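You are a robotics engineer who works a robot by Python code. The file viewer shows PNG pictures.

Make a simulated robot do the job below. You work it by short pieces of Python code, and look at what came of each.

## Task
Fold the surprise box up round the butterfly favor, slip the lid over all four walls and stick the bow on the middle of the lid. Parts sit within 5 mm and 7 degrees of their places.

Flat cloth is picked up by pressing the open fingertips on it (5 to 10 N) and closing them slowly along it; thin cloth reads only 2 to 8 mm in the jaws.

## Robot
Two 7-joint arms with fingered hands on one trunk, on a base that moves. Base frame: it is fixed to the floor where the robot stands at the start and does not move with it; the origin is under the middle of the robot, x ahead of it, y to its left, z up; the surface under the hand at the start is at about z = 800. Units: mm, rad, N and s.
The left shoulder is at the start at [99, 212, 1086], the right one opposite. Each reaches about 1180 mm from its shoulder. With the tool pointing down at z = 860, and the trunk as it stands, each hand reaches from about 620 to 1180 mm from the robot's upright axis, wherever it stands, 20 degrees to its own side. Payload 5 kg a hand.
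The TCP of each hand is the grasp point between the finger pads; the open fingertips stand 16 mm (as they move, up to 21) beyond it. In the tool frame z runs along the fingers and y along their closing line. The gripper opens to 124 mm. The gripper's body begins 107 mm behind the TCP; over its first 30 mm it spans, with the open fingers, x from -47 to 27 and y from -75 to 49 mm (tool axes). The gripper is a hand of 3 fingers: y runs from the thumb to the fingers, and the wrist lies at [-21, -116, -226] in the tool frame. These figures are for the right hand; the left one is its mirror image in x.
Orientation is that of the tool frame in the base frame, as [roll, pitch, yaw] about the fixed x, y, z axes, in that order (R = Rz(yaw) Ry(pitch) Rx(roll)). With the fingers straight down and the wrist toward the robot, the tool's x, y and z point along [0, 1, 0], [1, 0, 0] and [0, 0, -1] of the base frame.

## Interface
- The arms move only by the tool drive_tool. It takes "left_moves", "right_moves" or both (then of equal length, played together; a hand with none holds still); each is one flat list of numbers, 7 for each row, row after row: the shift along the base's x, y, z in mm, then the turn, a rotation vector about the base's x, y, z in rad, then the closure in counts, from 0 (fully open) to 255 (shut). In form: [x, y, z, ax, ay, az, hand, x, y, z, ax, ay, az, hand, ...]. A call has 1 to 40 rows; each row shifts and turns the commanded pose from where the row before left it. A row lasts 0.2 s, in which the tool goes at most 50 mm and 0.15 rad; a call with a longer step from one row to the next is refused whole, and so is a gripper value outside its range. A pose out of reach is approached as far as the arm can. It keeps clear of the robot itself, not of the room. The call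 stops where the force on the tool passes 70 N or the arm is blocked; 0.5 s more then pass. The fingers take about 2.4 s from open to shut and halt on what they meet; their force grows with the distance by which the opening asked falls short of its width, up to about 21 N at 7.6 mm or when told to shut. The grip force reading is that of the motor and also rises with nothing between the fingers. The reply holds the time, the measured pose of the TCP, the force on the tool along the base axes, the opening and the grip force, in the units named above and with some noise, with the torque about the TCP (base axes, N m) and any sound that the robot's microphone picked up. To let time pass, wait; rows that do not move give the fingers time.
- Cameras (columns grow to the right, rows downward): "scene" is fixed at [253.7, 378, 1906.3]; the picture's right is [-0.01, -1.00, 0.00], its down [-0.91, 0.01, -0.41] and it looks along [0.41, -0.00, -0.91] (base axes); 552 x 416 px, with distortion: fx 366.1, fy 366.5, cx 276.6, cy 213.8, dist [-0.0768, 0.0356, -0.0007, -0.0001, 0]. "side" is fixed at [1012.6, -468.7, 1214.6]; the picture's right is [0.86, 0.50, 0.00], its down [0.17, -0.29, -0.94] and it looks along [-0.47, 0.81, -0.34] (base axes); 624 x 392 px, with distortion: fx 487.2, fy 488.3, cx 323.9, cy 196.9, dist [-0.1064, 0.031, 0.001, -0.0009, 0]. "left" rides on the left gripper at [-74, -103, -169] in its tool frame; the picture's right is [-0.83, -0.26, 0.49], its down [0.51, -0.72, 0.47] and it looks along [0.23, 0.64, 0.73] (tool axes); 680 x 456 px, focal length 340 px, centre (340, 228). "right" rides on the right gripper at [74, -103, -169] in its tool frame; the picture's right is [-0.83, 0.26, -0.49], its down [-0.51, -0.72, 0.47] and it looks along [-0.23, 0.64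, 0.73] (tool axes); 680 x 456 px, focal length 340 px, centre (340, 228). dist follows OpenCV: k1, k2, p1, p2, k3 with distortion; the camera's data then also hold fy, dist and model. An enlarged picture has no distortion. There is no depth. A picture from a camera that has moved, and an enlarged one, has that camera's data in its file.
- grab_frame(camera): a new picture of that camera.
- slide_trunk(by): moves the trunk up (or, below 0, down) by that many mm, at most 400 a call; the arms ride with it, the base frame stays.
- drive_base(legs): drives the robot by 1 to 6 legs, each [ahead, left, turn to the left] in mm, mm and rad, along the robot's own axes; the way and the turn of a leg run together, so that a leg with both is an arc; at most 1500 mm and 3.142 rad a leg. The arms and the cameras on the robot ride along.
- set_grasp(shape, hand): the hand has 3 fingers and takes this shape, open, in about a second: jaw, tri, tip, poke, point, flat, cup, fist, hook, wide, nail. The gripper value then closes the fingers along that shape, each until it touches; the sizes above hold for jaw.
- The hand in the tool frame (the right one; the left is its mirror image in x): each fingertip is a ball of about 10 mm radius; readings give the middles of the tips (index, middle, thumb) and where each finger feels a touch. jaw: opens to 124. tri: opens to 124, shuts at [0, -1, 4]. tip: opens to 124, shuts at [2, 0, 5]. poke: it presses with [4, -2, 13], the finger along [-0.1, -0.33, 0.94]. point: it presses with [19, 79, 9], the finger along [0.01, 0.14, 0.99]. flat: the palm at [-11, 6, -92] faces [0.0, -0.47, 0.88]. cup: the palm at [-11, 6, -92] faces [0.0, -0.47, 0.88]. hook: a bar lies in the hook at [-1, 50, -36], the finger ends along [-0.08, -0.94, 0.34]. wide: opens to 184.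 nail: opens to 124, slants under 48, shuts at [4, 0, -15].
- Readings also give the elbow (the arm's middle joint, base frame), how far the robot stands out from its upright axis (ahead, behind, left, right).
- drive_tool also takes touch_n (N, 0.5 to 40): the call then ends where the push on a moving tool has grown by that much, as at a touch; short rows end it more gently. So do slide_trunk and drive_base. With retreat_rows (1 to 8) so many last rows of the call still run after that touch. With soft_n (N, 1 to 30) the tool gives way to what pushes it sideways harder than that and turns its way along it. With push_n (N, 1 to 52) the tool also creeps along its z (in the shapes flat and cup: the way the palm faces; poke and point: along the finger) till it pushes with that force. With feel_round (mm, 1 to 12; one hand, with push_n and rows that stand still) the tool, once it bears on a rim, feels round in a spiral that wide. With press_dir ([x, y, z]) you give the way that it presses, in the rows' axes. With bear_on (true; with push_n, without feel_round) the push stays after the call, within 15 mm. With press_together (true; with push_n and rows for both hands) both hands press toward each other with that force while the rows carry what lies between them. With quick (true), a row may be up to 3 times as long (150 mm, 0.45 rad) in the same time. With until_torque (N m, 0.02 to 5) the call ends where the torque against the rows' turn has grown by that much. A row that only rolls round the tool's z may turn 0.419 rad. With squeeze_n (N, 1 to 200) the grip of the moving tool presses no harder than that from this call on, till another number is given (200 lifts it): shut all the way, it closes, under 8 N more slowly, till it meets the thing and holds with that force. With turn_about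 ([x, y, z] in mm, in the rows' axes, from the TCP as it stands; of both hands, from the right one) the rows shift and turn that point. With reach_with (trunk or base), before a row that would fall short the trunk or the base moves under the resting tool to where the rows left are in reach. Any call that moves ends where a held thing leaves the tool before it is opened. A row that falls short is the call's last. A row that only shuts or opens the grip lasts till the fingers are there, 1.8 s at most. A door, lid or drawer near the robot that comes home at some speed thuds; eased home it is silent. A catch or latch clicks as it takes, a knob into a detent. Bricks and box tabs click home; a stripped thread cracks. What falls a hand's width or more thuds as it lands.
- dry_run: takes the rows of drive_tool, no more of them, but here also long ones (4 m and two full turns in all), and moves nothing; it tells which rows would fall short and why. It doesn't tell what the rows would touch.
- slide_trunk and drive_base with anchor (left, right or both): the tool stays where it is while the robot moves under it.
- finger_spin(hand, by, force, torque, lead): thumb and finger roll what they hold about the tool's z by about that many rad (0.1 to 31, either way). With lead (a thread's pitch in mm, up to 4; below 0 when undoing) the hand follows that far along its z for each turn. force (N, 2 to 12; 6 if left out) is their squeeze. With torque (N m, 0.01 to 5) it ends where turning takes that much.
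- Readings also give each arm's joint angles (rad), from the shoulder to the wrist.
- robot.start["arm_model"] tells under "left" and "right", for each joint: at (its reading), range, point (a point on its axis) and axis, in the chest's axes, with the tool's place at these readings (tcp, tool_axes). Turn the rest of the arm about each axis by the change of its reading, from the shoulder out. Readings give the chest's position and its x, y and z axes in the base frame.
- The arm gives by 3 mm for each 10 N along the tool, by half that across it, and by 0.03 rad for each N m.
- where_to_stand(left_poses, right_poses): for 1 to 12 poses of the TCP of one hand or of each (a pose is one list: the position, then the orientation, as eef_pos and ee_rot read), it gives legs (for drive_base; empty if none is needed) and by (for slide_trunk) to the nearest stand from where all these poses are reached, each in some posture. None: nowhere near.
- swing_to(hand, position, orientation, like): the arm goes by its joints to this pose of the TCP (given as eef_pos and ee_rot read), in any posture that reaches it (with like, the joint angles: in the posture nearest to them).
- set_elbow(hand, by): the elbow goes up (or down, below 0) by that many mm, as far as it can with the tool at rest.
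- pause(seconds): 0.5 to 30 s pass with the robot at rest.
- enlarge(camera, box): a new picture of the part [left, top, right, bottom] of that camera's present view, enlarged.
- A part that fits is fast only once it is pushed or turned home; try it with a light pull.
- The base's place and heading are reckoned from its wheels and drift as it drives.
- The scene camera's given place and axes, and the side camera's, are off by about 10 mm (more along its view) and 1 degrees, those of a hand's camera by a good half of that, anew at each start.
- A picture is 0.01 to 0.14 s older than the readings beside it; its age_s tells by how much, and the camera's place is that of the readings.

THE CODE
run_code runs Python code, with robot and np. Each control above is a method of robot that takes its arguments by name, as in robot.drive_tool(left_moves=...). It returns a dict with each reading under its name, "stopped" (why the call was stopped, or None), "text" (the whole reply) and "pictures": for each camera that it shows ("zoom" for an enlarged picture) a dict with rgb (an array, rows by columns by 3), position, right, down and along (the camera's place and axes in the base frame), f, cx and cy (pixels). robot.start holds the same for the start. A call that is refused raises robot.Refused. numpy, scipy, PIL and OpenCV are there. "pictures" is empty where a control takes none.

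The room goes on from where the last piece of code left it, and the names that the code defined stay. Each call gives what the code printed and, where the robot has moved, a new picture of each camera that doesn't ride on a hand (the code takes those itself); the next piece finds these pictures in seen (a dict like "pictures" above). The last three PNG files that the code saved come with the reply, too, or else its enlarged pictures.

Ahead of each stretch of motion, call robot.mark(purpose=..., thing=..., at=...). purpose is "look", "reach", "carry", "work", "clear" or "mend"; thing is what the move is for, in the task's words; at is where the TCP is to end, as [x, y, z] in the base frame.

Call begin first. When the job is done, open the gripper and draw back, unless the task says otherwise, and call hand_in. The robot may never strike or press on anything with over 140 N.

Request:
begin()

```text
The code runs in /workdir/runs/start0.
time_s: 0.0
left_eef_pos: [422.7, 483.7, 1108.3]
left_ee_rot: [3.142, -0.001, 1.571]
left_wrist_force: [0.3, 0.5, 0.1]
left_moment: [-0.01, 0.01, 0.01]
left_gripper_width: 123.8
left_gripper_force: 0.1
left_shape: jaw
left_fingertips: [[-8.7, 70.6, 3.7], [16.1, 71.8, 5.0], [0.0, -72.1, 1.7]]
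left_joint angles: [0.424, 1.299, 1.162, 2.314, 1.635, -1.904, 0.522]
left_elbow: [93.7, 678.1, 983.6]
right_eef_pos: [600.4, 25.4, 1025.7]
right_ee_rot: [-3.141, 0.001, 1.571]
right_wrist_force: [0.2, -0.3, 0.2]
right_moment: [-0.01, 0.0, -0.01]
right_gripper_width: 123.7
right_gripper_force: 0.1
right_shape: jaw
right_fingertips: [[8.9, 71.3, 4.2], [-15.8, 71.6, 5.2], [-0.5, -72.7, 2.8]]
right_joint angles: [2.142, 0.468, -1.093, 2.227, 1.11, -2.011, 1.501]
right_elbow: [540.8, -399.1, 1076.5]
trunk travel left (down, up): [-275.0, 288.0]
robot x, y, heading: [-0.1, 0.6, 0.001]
stands out: [696.0, 297.0, 764.0, 485.0]
chest position: [83.0, 0.2, 1098.4]
chest axes: [[0.8074, 0.0, -0.59], [0.0, 1.0, 0.0], [0.59, 0.0, 0.8074]]
at 0 s; pictures: scene, side
```

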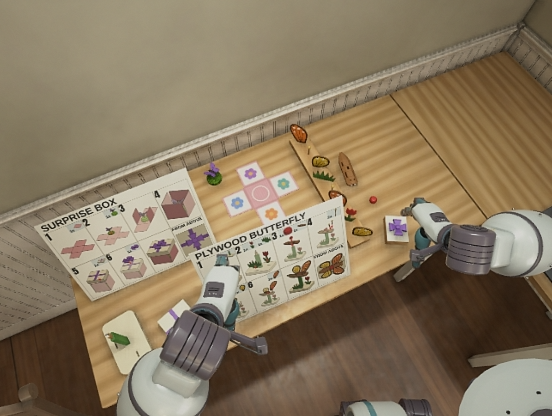

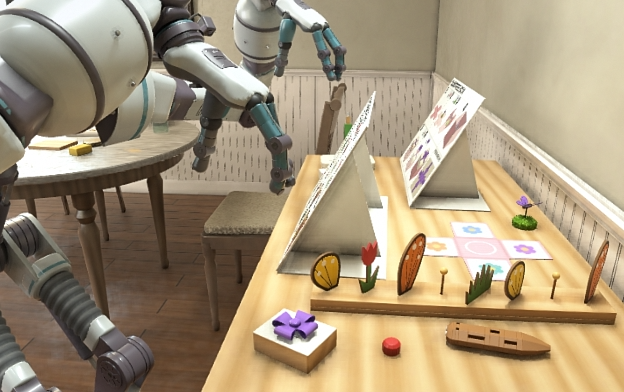

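```python
from PIL import Image
import cv2
def save(p,name,scale=1):
    im=Image.fromarray(np.asarray(p['rgb']).astype('uint8'))
    if scale!=1: im=im.resize((int(im.width*scale),int(im.height*scale)),Image.LANCZOS)
    im.save(name)
print(robot.start.keys())
r=robot.enlarge(camera='scene',box=[30,160,220,310]); z=r['pictures']['zoom']; save(z,'a.png')
print({k:(v if k!='rgb' else v.shape) for k,v in z.items()})
r=robot.enlarge(camera='scene',box=[195,140,315,235]); save(r['pictures']['zoom'],'b.png')
r=robot.enlarge(camera='scene',box=[90,280,220,385]); save(r['pictures']['zoom'],'c.png')
```

```text
dict_keys(['stopped', 'text', 'time_s', 'left_eef_pos', 'left_ee_rot', 'left_wrist_force', 'left_moment', 'left_gripper_width', 'left_gripper_force', 'left_shape', 'left_fingertips', 'left_joint angles', 'left_elbow', 'right_eef_pos', 'right_ee_rot', 'right_wrist_force', 'right_moment', 'right_gripper_width', 'right_gripper_force', 'right_shape', 'right_fingertips', 'right_joint angles', 'right_elbow', 'trunk travel left (down, up)', 'robot x, y, heading', 'stands out', 'chest position', 'chest axes', 'pictures', 'arm_model'])
{'position': array([ 253.7,  378. , 1906.3]), 'right': array([-0.0075, -1.    ,  0.    ]), 'down': array([-0.9128,  0.0069, -0.4084]), 'along': array([ 0.4084, -0.0031, -0.9128]), 'f': 987.9, 'cx': 696.0, 'cy': 148.9, 'age_s': 0.087, 'rgb': (417, 552, 3)}
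at 0 s; pictures: a.png, b.png, c.png
```

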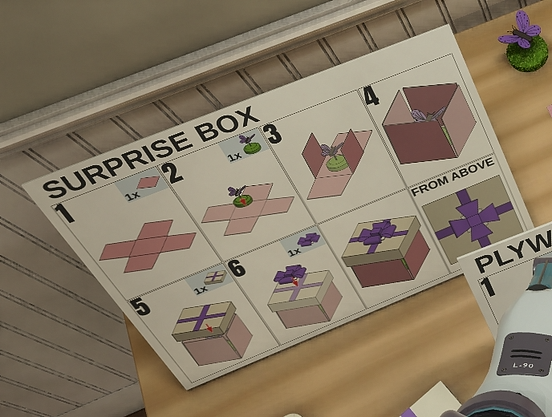

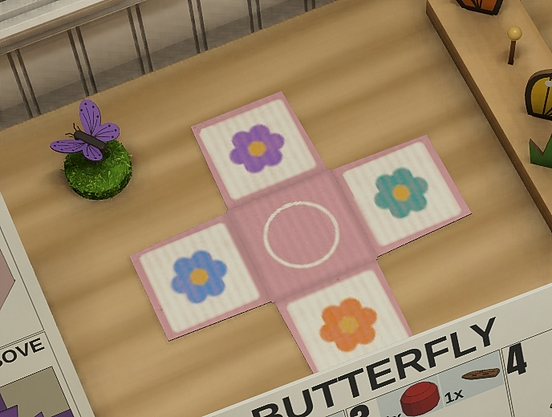

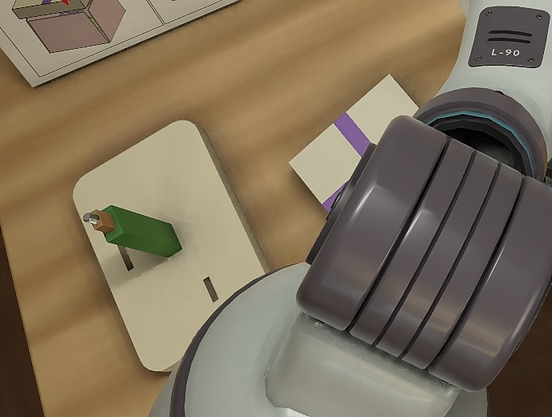

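```python
r=robot.enlarge(camera='scene',box=[105,170,205,245]); save(r['pictures']['zoom'],'a.png',2)
r=robot.enlarge(camera='scene',box=[70,220,170,300]); save(r['pictures']['zoom'],'b.png',2)
r=robot.enlarge(camera='scene',box=[145,205,225,275]); save(r['pictures']['zoom'],'c.png',2)
```

```text
at 0 s; pictures: a.png, b.png, c.png
```

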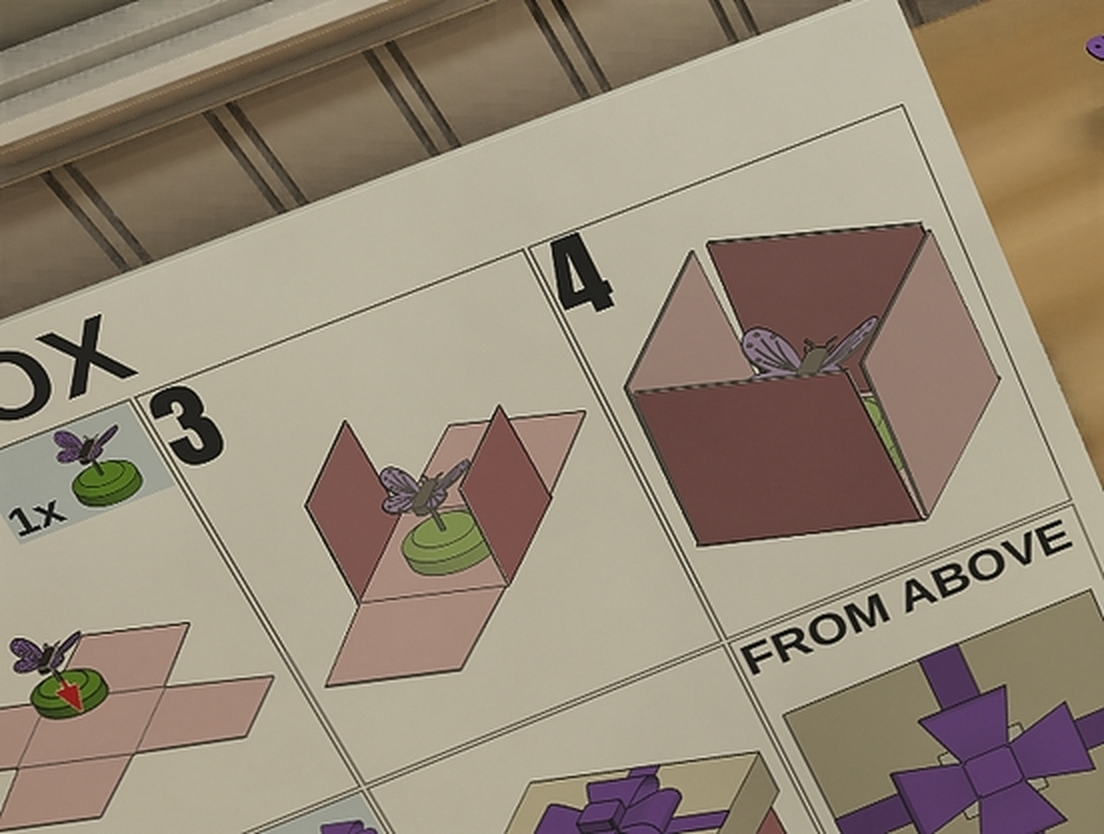

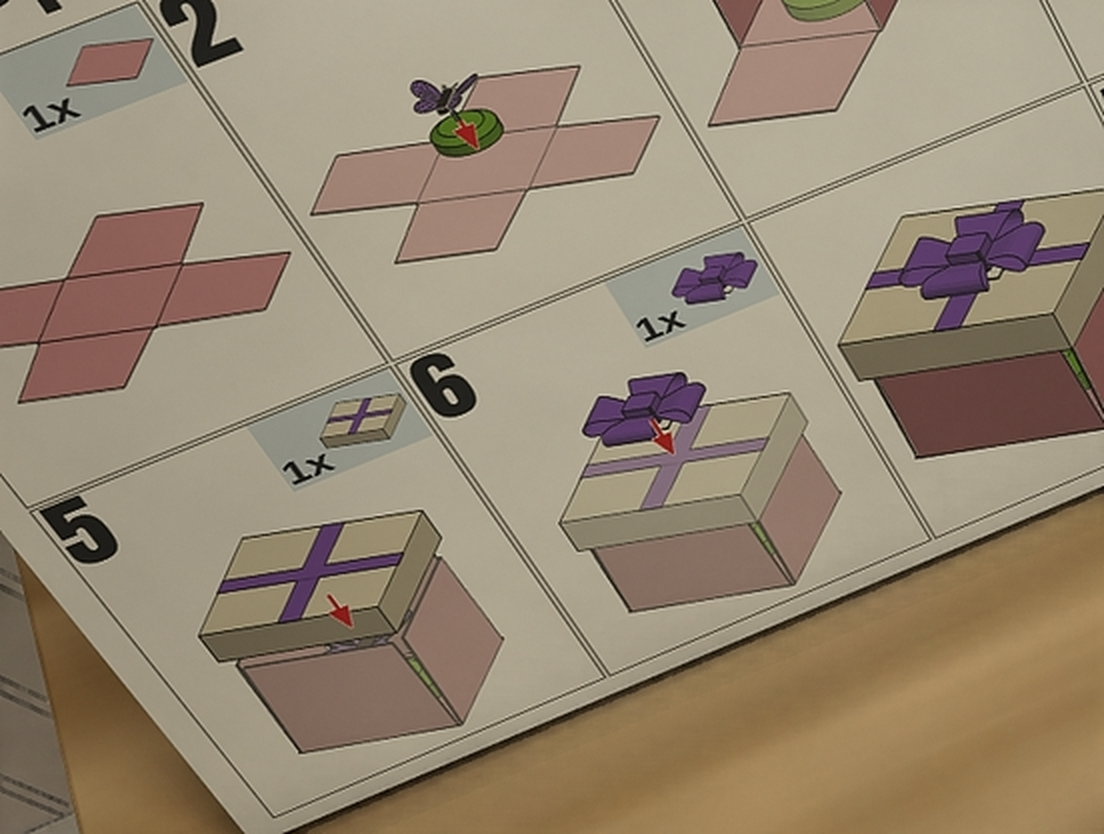

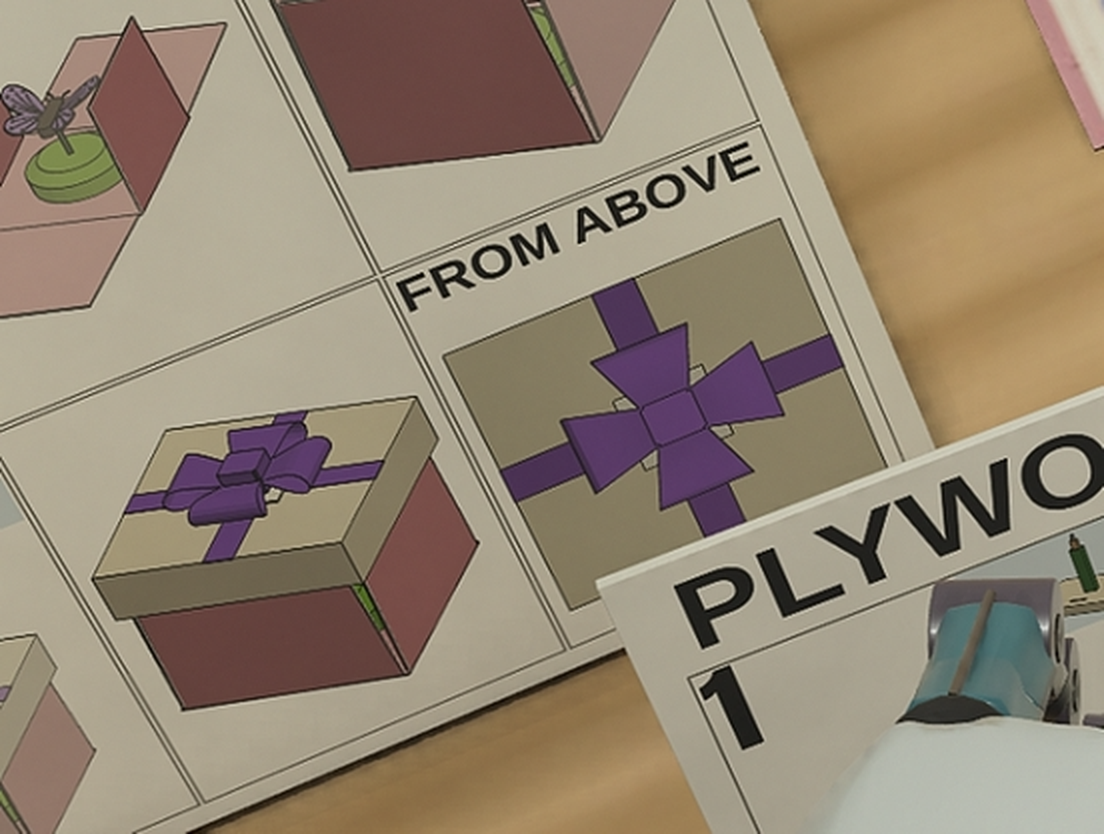

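```python
L0=robot.grab_frame(camera='left')['pictures']['left']; save(L0,'a.png',1.5)
R0=robot.grab_frame(camera='right')['pictures']['right']; save(R0,'b.png',1.5)
for p in (L0,R0): print({k:(v if k!='rgb' else v.shape) for k,v in p.items()})
print(robot.start['arm_model'])
r=robot.enlarge(camera='side',box=[400,170,600,310]); save(r['pictures']['zoom'],'c.png',2)
```

```text
{'position': array([ 319. ,  410.1, 1278.1]), 'right': array([-0.262 , -0.8301, -0.4924]), 'down': array([-0.7219,  0.5071, -0.4708]), 'along': array([ 0.6405,  0.232 , -0.7321]), 'f': 340.0, 'cx': 340.0, 'cy': 228.0, 'age_s': 0.055, 'rgb': (456, 680, 3)}
{'position': array([ 497.2,  100.2, 1194.5]), 'right': array([ 0.2605, -0.8301,  0.493 ]), 'down': array([-0.7229, -0.5062, -0.4704]), 'along': array([ 0.64  , -0.2338, -0.732 ]), 'f': 340.0, 'cx': 340.0, 'cy': 228.0, 'age_s': 0.029, 'rgb': (456, 680, 3)}
{'left': {'at': [0.42446, 1.29835, 1.16256, 2.31483, 1.63572, -1.90503, 0.52133], 'range': [[-1.15192, 2.96706], [-0.40143, 2.56563], [-2.56563, 2.56563], [0.03491, 2.51327], [-2.86234, 2.86234], [-2.00713, 2.00713], [-3.00197, 3.00197]], 'point': [[20.0, 127.9, 0.0], [20.0, 211.7, 0.0], [35.9, 350.0, -35.2], [72.9, 681.4, -82.5], [65.0, 646.3, 58.8], [41.9, 505.0, 322.8], [94.6, 505.0, 306.8]], 'axis': [[0.0, -1.0, 0.0], [0.9112, 0.0, 0.4119], [-0.1108, -0.9631, 0.2452], [0.9938, -0.1068, 0.0296], [0.0767, 0.4705, -0.879], [-0.1443, -0.8671, -0.4768], [-0.9571, 0.0, 0.2896]], 'slides': [False, False, False, False, False, False, False], 'tcp': [268.5, 483.7, 209.0], 'tool_axes': [[0.0, 1.0, 0.0001], [0.8073, 0.0, 0.5901], [0.5901, 0.0, -0.8073]]}, 'right': {'at': [2.14222, 0.46722, -1.0931, 2.22634, 1.10916, -2.00992, 1.50133], 'range': [[-1.15192, 2.96706], [-0.40143, 2.56563], [-2.56563, 2.56563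], [0.03491, 2.51327], [-2.86234, 2.86234], [-2.00713, 2.00713], [-3.00197, 3.00197]], 'point': [[20.0, -128.0, 0.0], [20.0, -211.7, 0.0], [127.8, -276.4, 69.3], [382.4, -398.7, 252.6], [350.9, -266.6, 305.5], [234.3, 4.6, 360.7], [287.0, 4.6, 344.7]], 'axis': [[0.0, -1.0, 0.0], [0.5408, 0.0, -0.8412], [0.751, -0.4504, 0.4828], [-0.6544, -0.4104, 0.6351], [-0.3881, 0.9031, 0.1837], [0.2895, -0.0697, 0.9546], [0.9569, -0.0005, -0.2903]], 'slides': [False, False, False, False, False, False, False], 'tcp': [460.8, 25.8, 246.8], 'tool_axes': [[0.0006, 1.0, 0.0002], [0.8077, -0.0006, 0.5896], [0.5896, -0.0002, -0.8077]]}}
at 0 s; pictures: a.png, b.png, c.png
```

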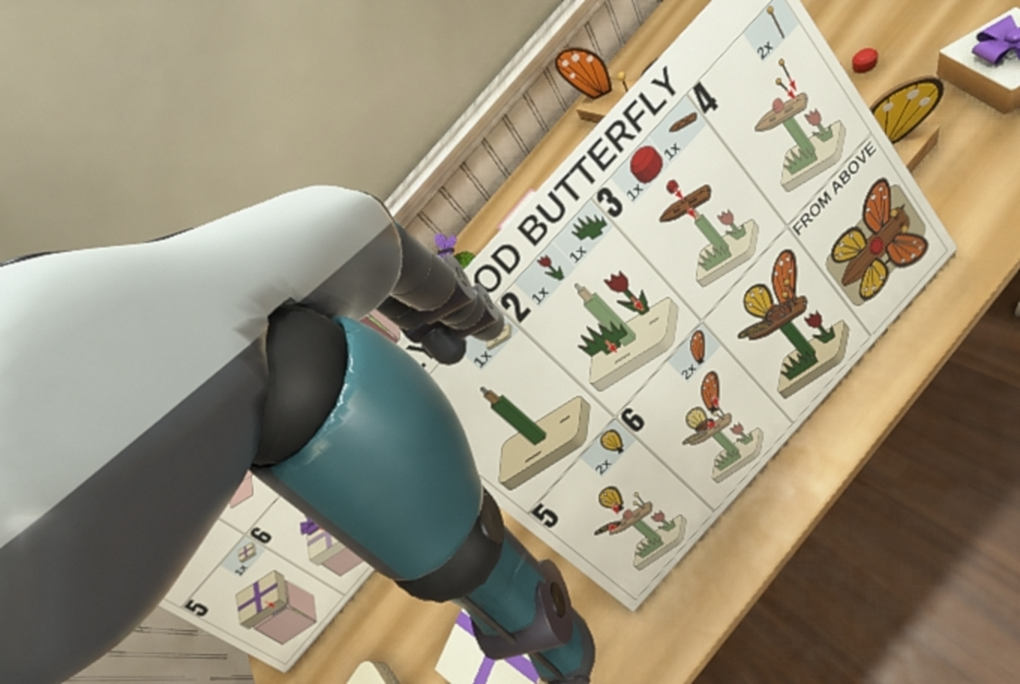

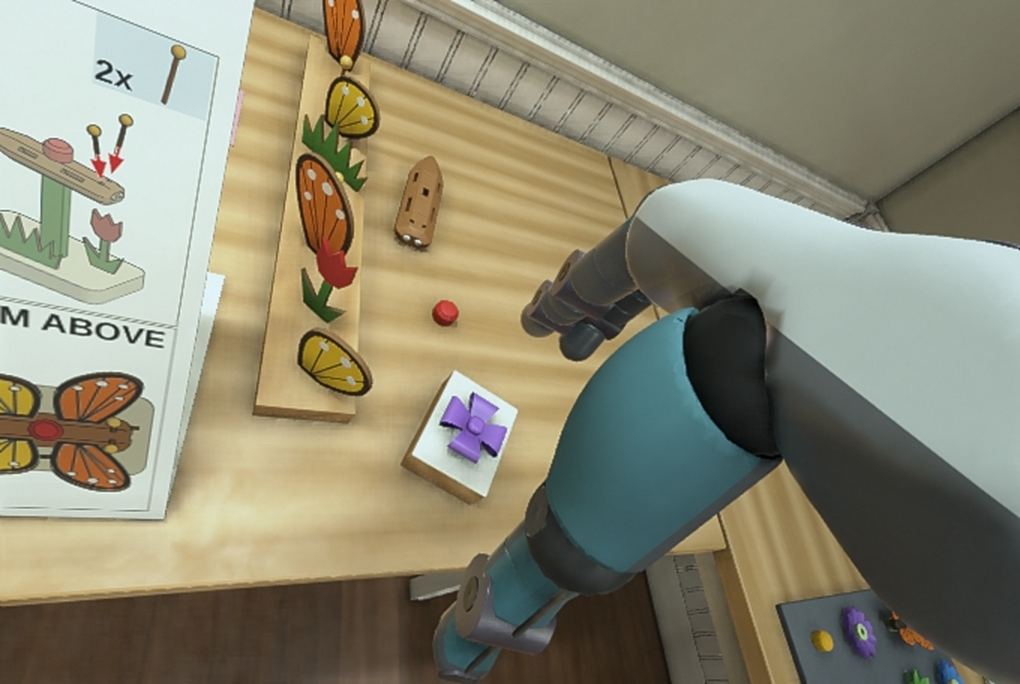

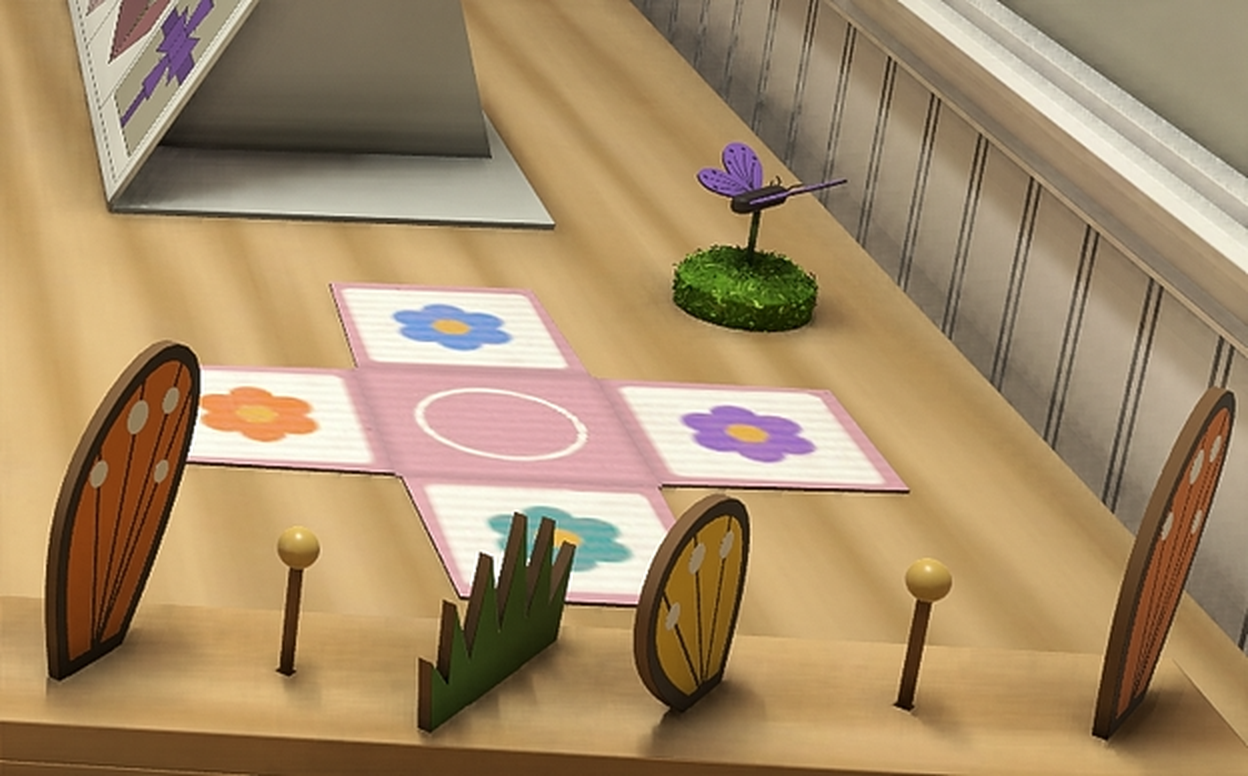

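```python
def ray(p,u,v):
    d=np.array(p['along'])+np.array(p['right'])*(u-p['cx'])/p['f']+np.array(p['down'])*(v-p['cy'])/p['f']
    return np.array(p['position'],float), d/np.linalg.norm(d)
def onz(p,u,v,z):
    o,d=ray(p,u,v); return o+d*(z-o[2])/d[2]
def proj(p,X):
    d=np.array(X,float)-np.array(p['position'])
    w=d@np.array(p['along'])
    return np.array([p['cx']+p['f']*(d@np.array(p['right']))/w, p['cy']+p['f']*(d@np.array(p['down']))/w])
def tri(*obs):
    A=np.zeros((3,3));b=np.zeros(3)
    for p,u,v in obs:
        o,d=ray(p,u,v); M=np.eye(3)-np.outer(d,d); A+=M; b+=M@o
    X=np.linalg.solve(A,b)
    res=[np.linalg.norm(np.cross(X-ray(p,u,v)[0],ray(p,u,v)[1])) for p,u,v in obs]
    return X,np.round(res,1)
np.set_printoptions(precision=2,suppress=True)
def zoom(cam,box,name,scale=2):
    p=robot.enlarge(camera=cam,box=box)['pictures']['zoom']; save(p,name,scale); return p
SC1=zoom('scene',[215,152,307,222],'a.png')
SD1=zoom('side',[415,205,565,299],'b.png')
SD2=zoom('side',[425,215,529,280],'c.png')
for p in (SC1,SD1,SD2): print({k:(v if k!='rgb' else v.shape) for k,v in p.items()})
```

```text
{'position': array([ 253.7,  378. , 1906.3]), 'right': array([-0.01, -1.  ,  0.  ]), 'down': array([-0.91,  0.01, -0.41]), 'along': array([ 0.41, -0.  , -0.91]), 'f': 2178.5, 'cx': 369.2, 'cy': 368.4, 'age_s': 0.087, 'rgb': (417, 552, 3)}
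{'position': array([1012.6, -468.7, 1214.6]), 'right': array([0.86, 0.5 , 0.  ]), 'down': array([ 0.17, -0.29, -0.94]), 'along': array([-0.47,  0.81, -0.34]), 'f': 1933.2, 'cx': -363.1, 'cy': -30.0, 'age_s': 0.079, 'rgb': (388, 624, 3)}
{'position': array([1012.6, -468.7, 1214.6]), 'right': array([0.86, 0.5 , 0.  ]), 'down': array([ 0.17, -0.29, -0.94]), 'along': array([-0.47,  0.81, -0.34]), 'f': 2809.4, 'cx': -586.1, 'cy': -102.4, 'age_s': 0.079, 'rgb': (388, 624, 3)}
at 0 s; pictures: a.png, b.png, c.png
```

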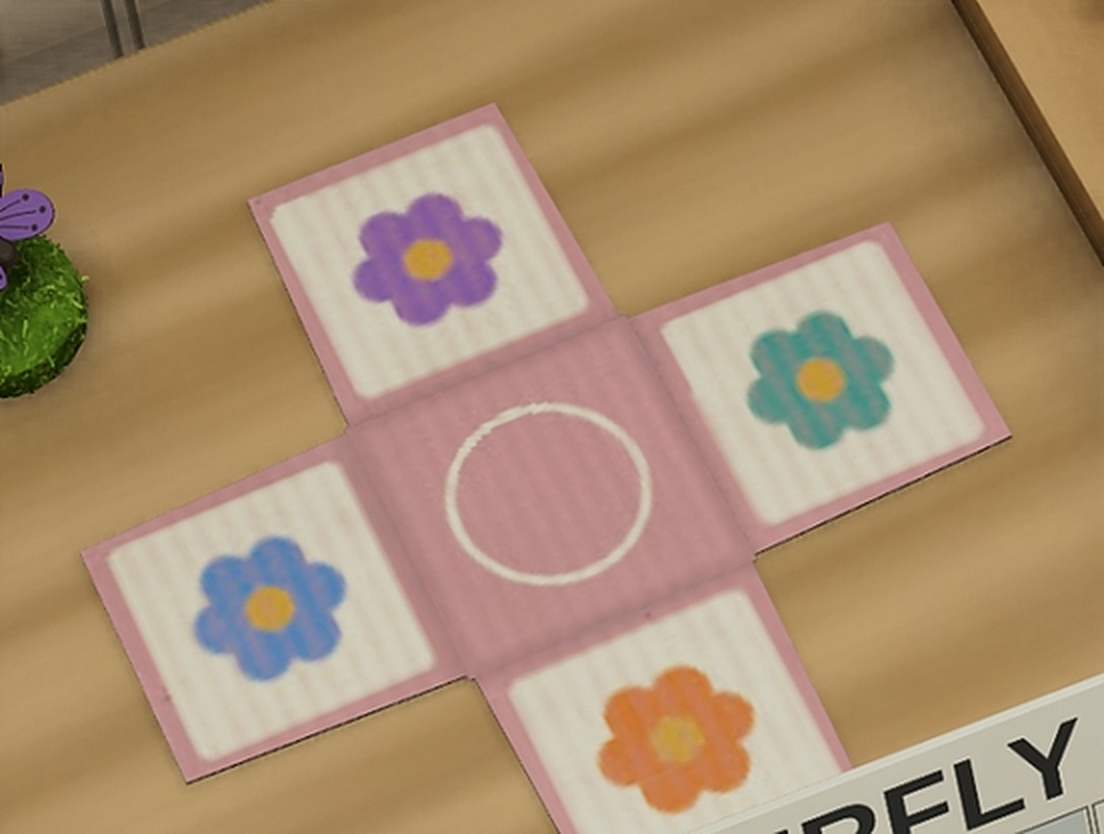

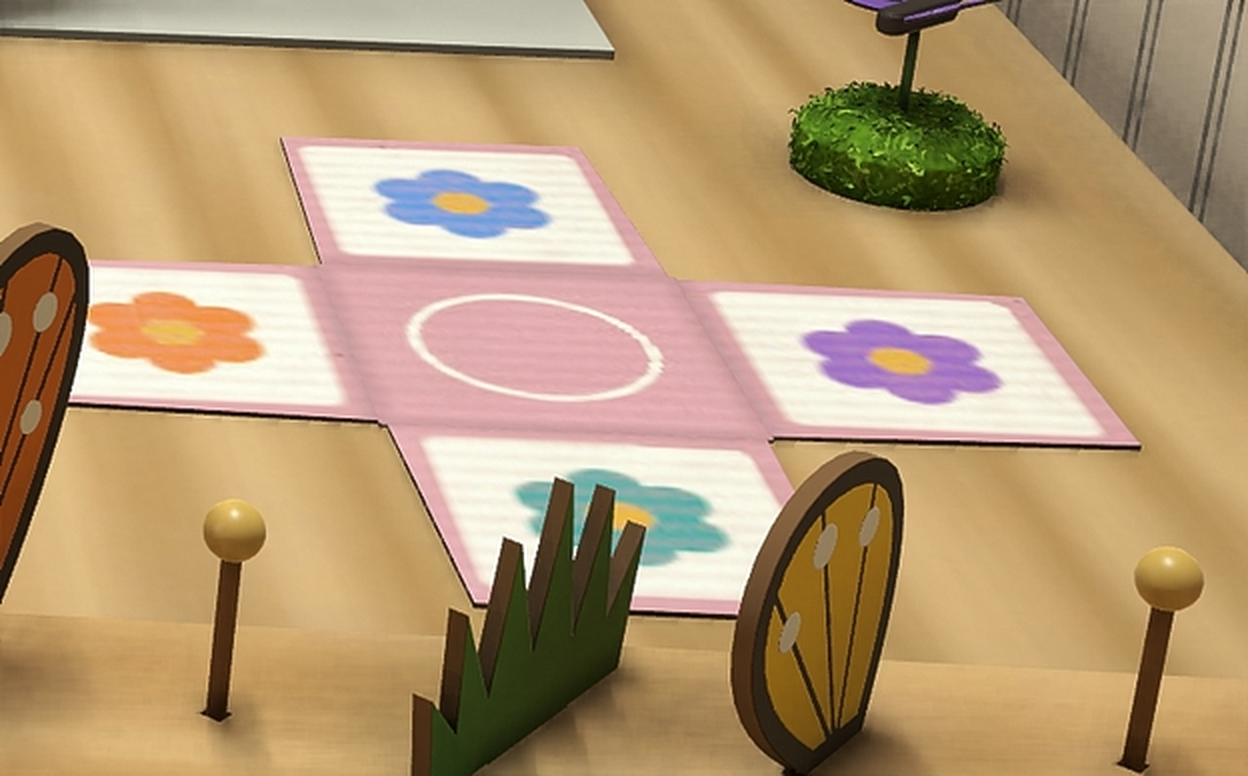

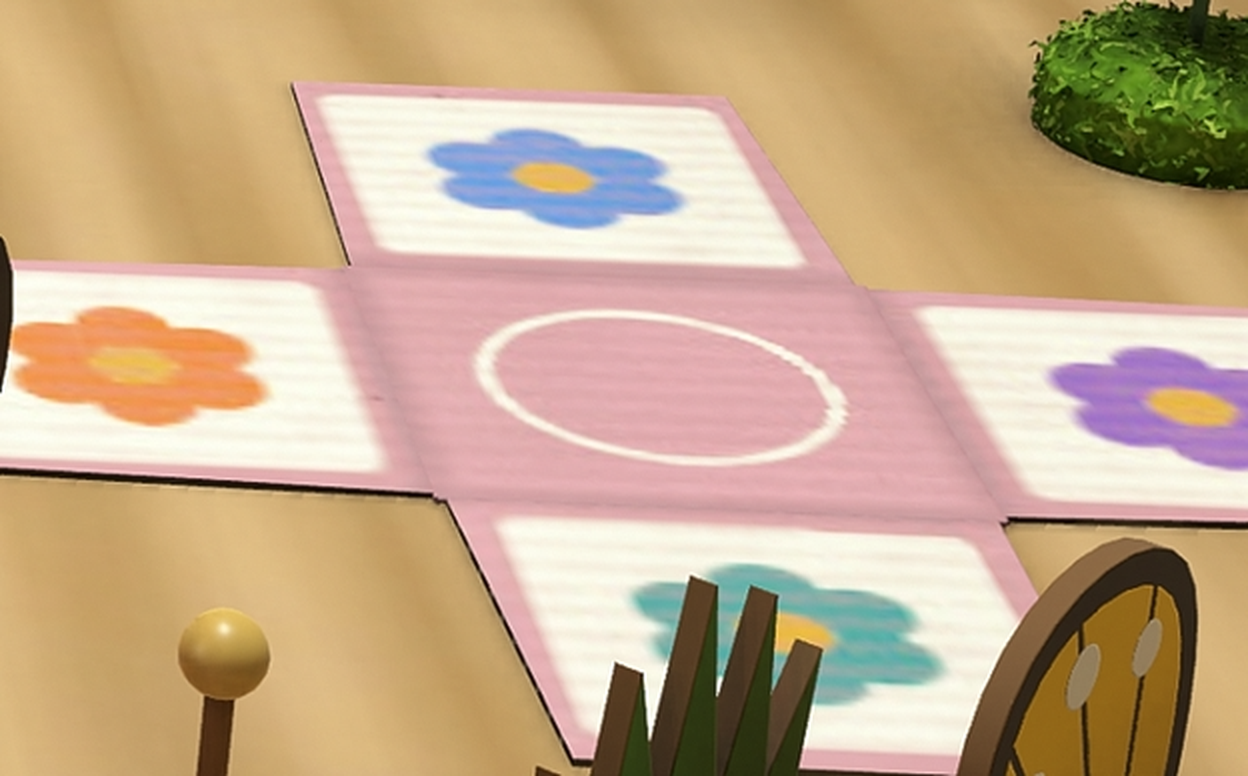

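```python
pts={'blue_far':((81,553),(579,148)),'blue_near':((188,780),(281,138)),'pur_l':((248,201),(1023,297)),'pur_r':((493,102),(1140,446)),
'teal_near':((1011,435),(474,602)),'b_bp':((347,430),(672,278)),'b_pt':((625,316),(771,439)),'b_to':((755,557),(384,423)),'b_ob':((470,677),(321,265)),
'fblue':((269,609),(461,204)),'fpur':((428,259),(899,362)),'for':((677,739),(171,333)),'fteal':((820,380),(627,518)),'circ':((548,493),(533,346))}
P={}
for k,(a,b) in pts.items():
    X,res=tri((SC1,a[0]/2,a[1]/2),(SD1,b[0]/2,b[1]/2)); P[k]=X; print(k,X,res, onz(SC1,a[0]/2,a[1]/2,800))
SC2=zoom('scene',[170,140,262,210],'a.png')
SD3=zoom('side',[475,175,579,240],'b.png')
SC3=zoom('scene',[350,190,442,260],'c.png')
```

```text
blue_far [820.93 565.31 791.56] [9.1 9.1] [807.16 560.2  800.  ]
blue_near [748.1  531.32 792.26] [8. 8.] [736.71 526.77 800.  ]
pur_l [939.66 521.93 790.84] [10.3 10.3] [922.54 517.29 800.  ]
pur_r [974.27 449.39 790.02] [10.3 10.3] [956.16 445.7  800.  ]
teal_near [857.88 297.91 790.72] [9.5 9.5] [843.   295.27 800.  ]
b_bp [860.78 490.28 791.17] [9.3 9.3] [846.05 485.93 800.  ]
b_pt [899.07 409.75 790.54] [9.9 9.9] [882.95 406.2  800.  ]
b_to [818.45 372.58 791.07] [9.3 9.3] [804.46 369.12 800.  ]
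b_ob [780.63 453.46 791.46] [8.9 8.9] [767.57 449.23 800.  ]
fblue [802.36 510.84 791.51] [8.8 8.8] [789.13 506.25 800.  ]
fpur [918.73 467.89 790.69] [9.8 9.8] [902.47 463.88 800.  ]
for [760.12 394.93 791.78] [8.3 8.3] [748.13 391.32 800.  ]
fteal [877.71 353.1  790.32] [10.3 10.3] [861.37 349.83 800.  ]
circ [839.42 431.84 791.38] [9.2 9.2] [825.29 427.99 800.  ]
at 0 s; pictures: a.png, b.png, c.png
```

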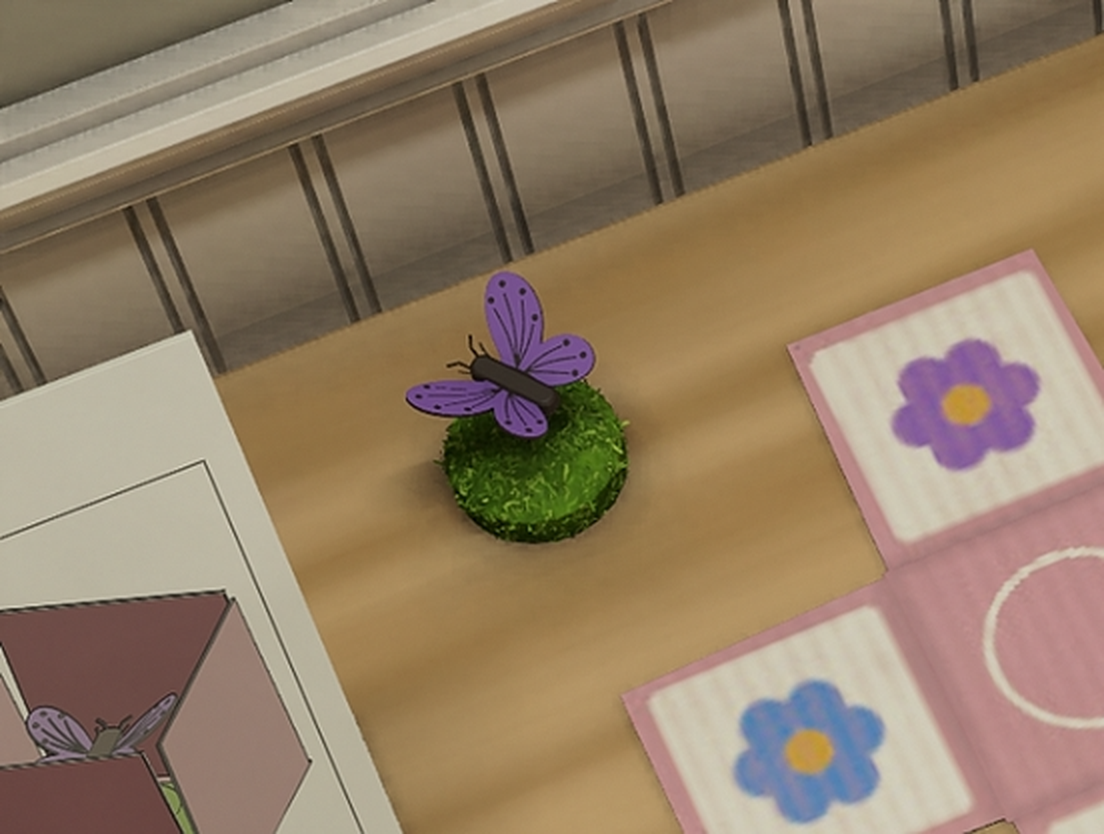

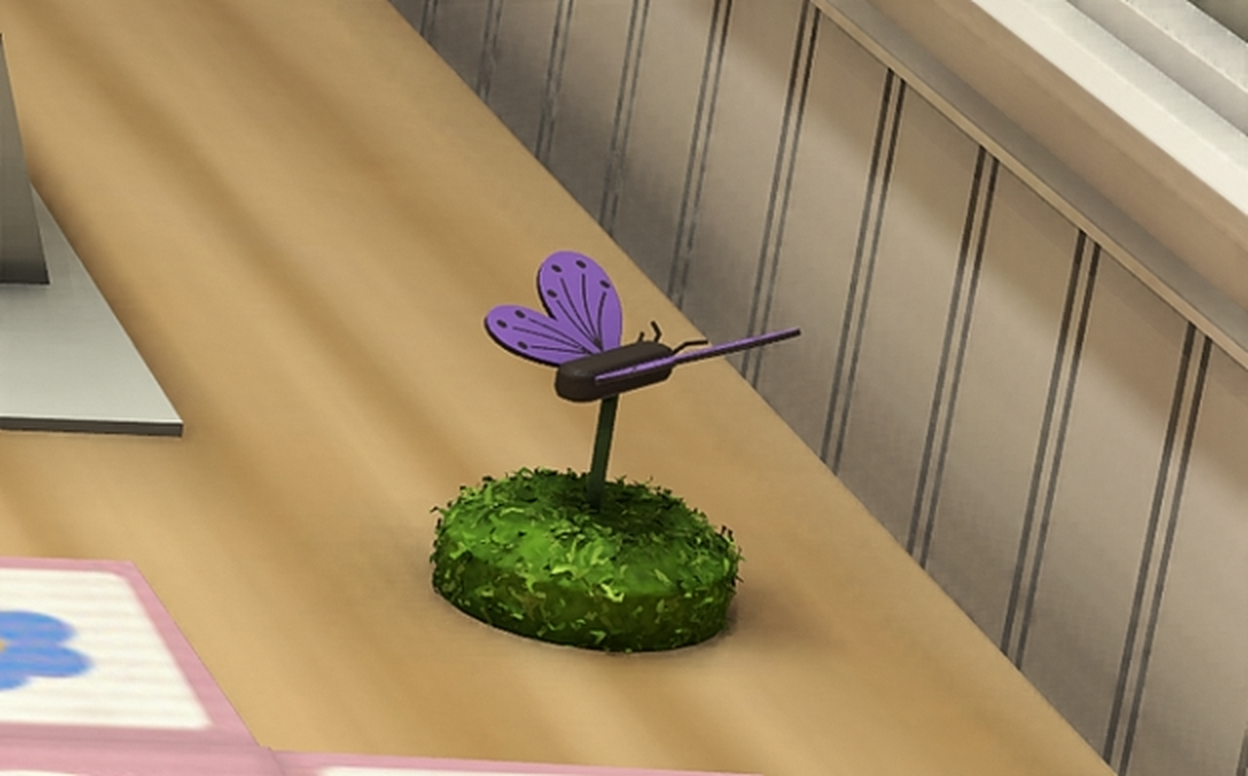

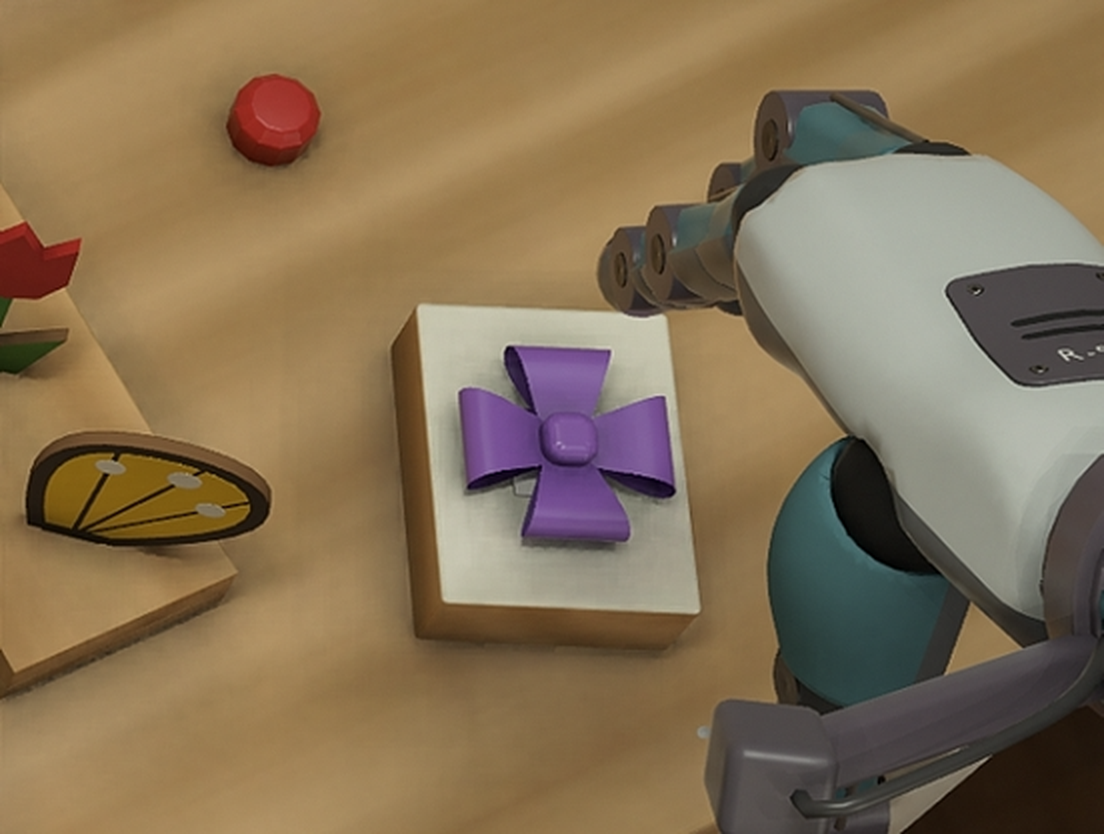

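```python
SD4=zoom('side',[250,70,500,290],'a.png')
SC4=zoom('scene',[270,110,450,290],'b.png')
SD5=zoom('side',[240,280,420,392],'c.png')
```

```text
at 0 s; pictures: a.png, b.png, c.png
```

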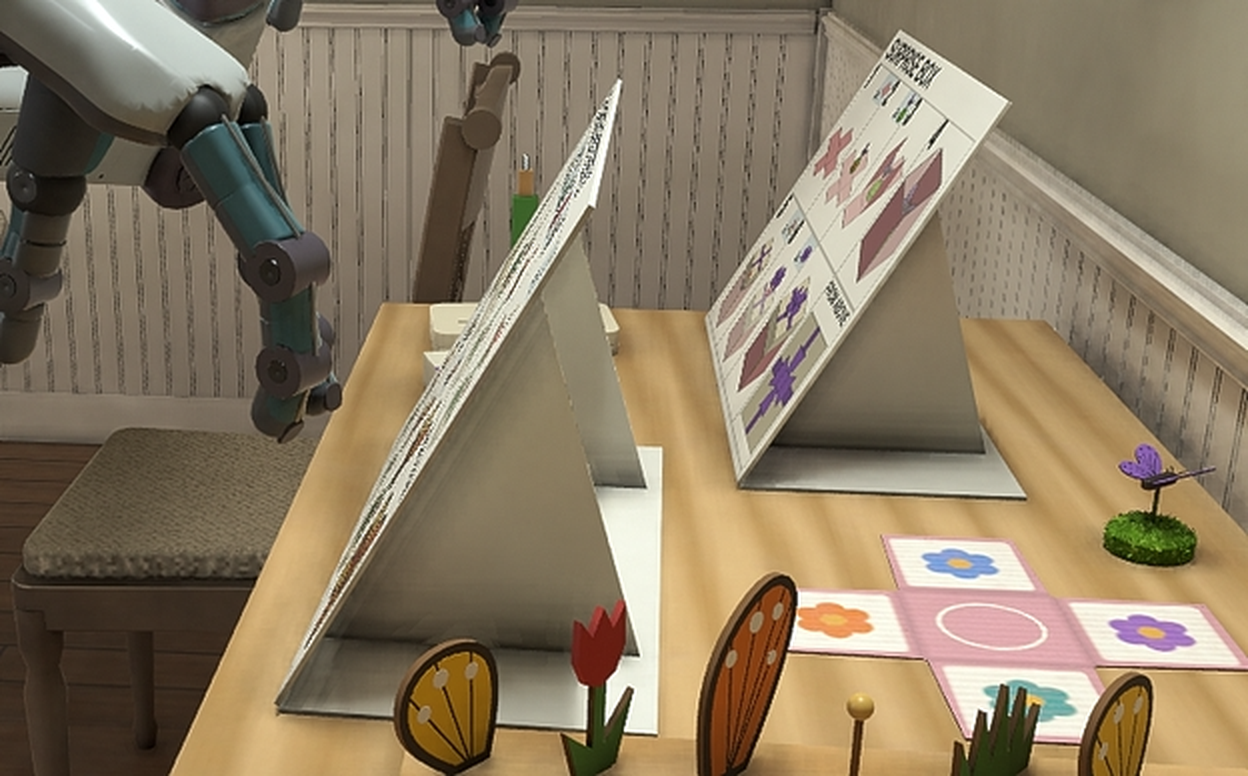

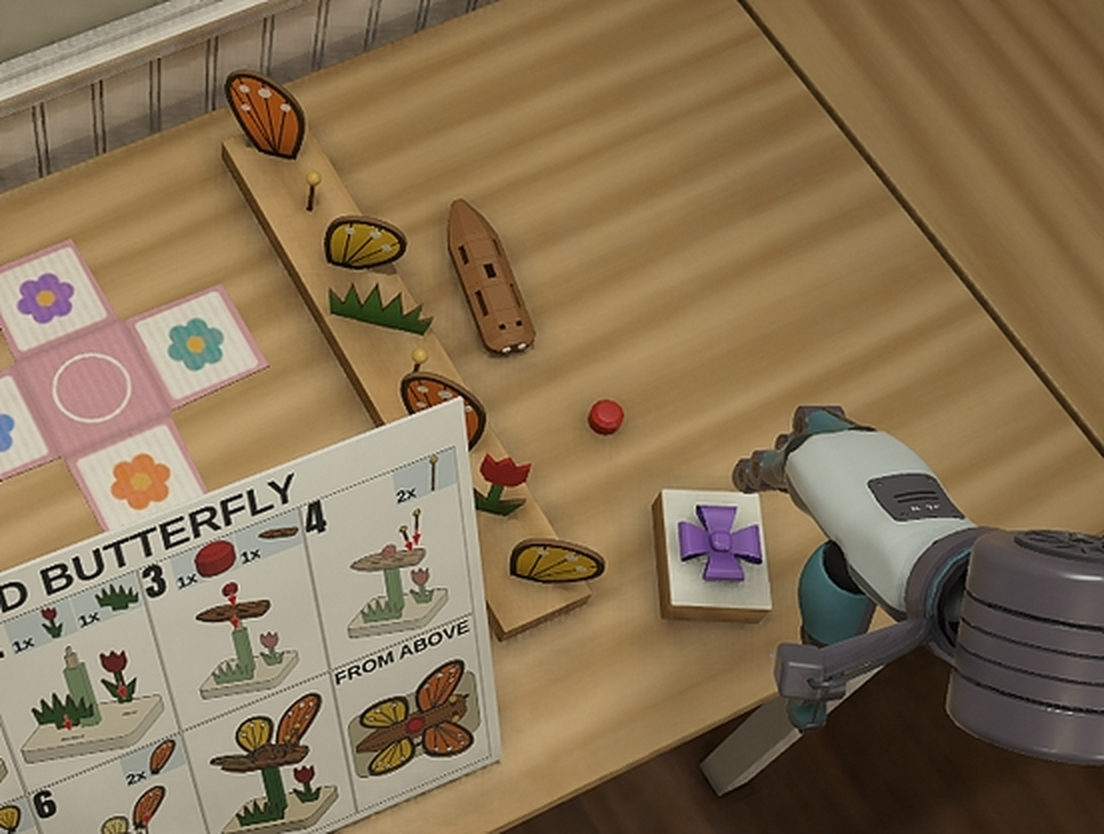

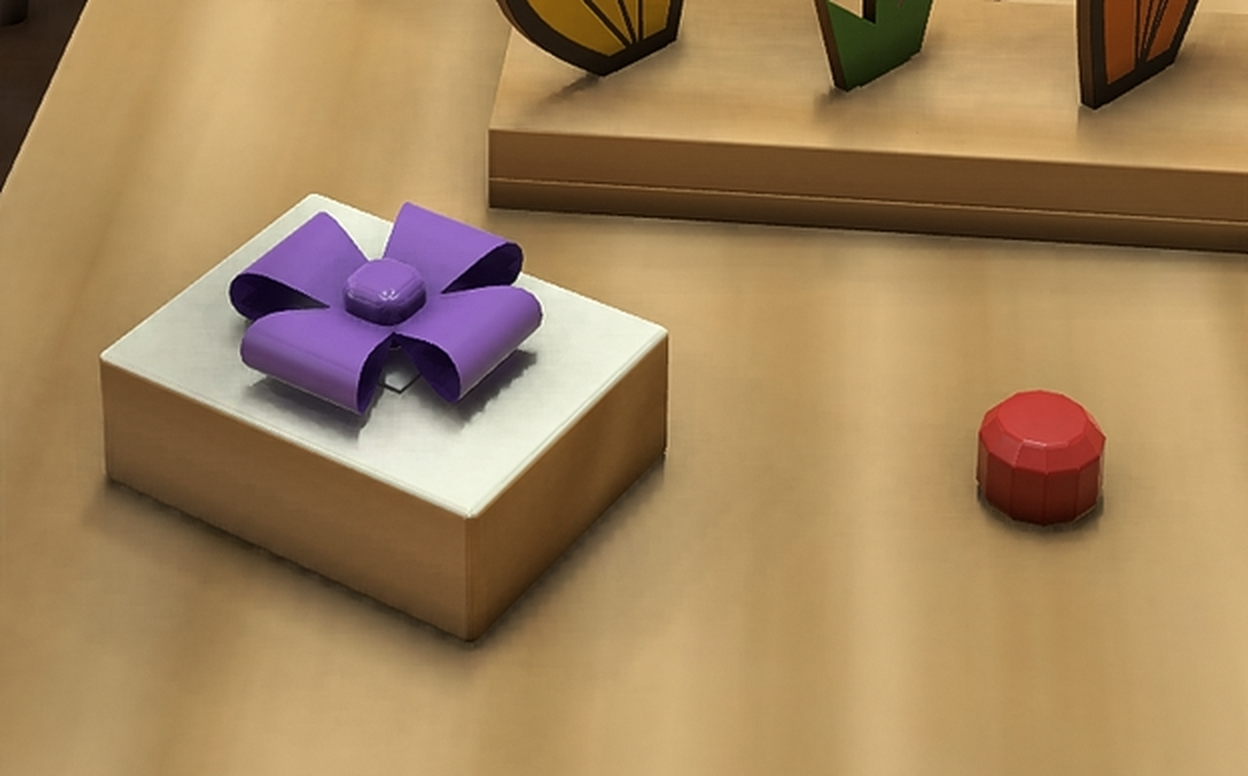

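```python
SD6=zoom('side',[180,110,340,210],'a.png')
RZ1=zoom('right',[230,180,400,350],'b.png')
LZ1=zoom('left',[230,340,450,456],'c.png')
```

```text
at 0 s; pictures: a.png, b.png, c.png
```

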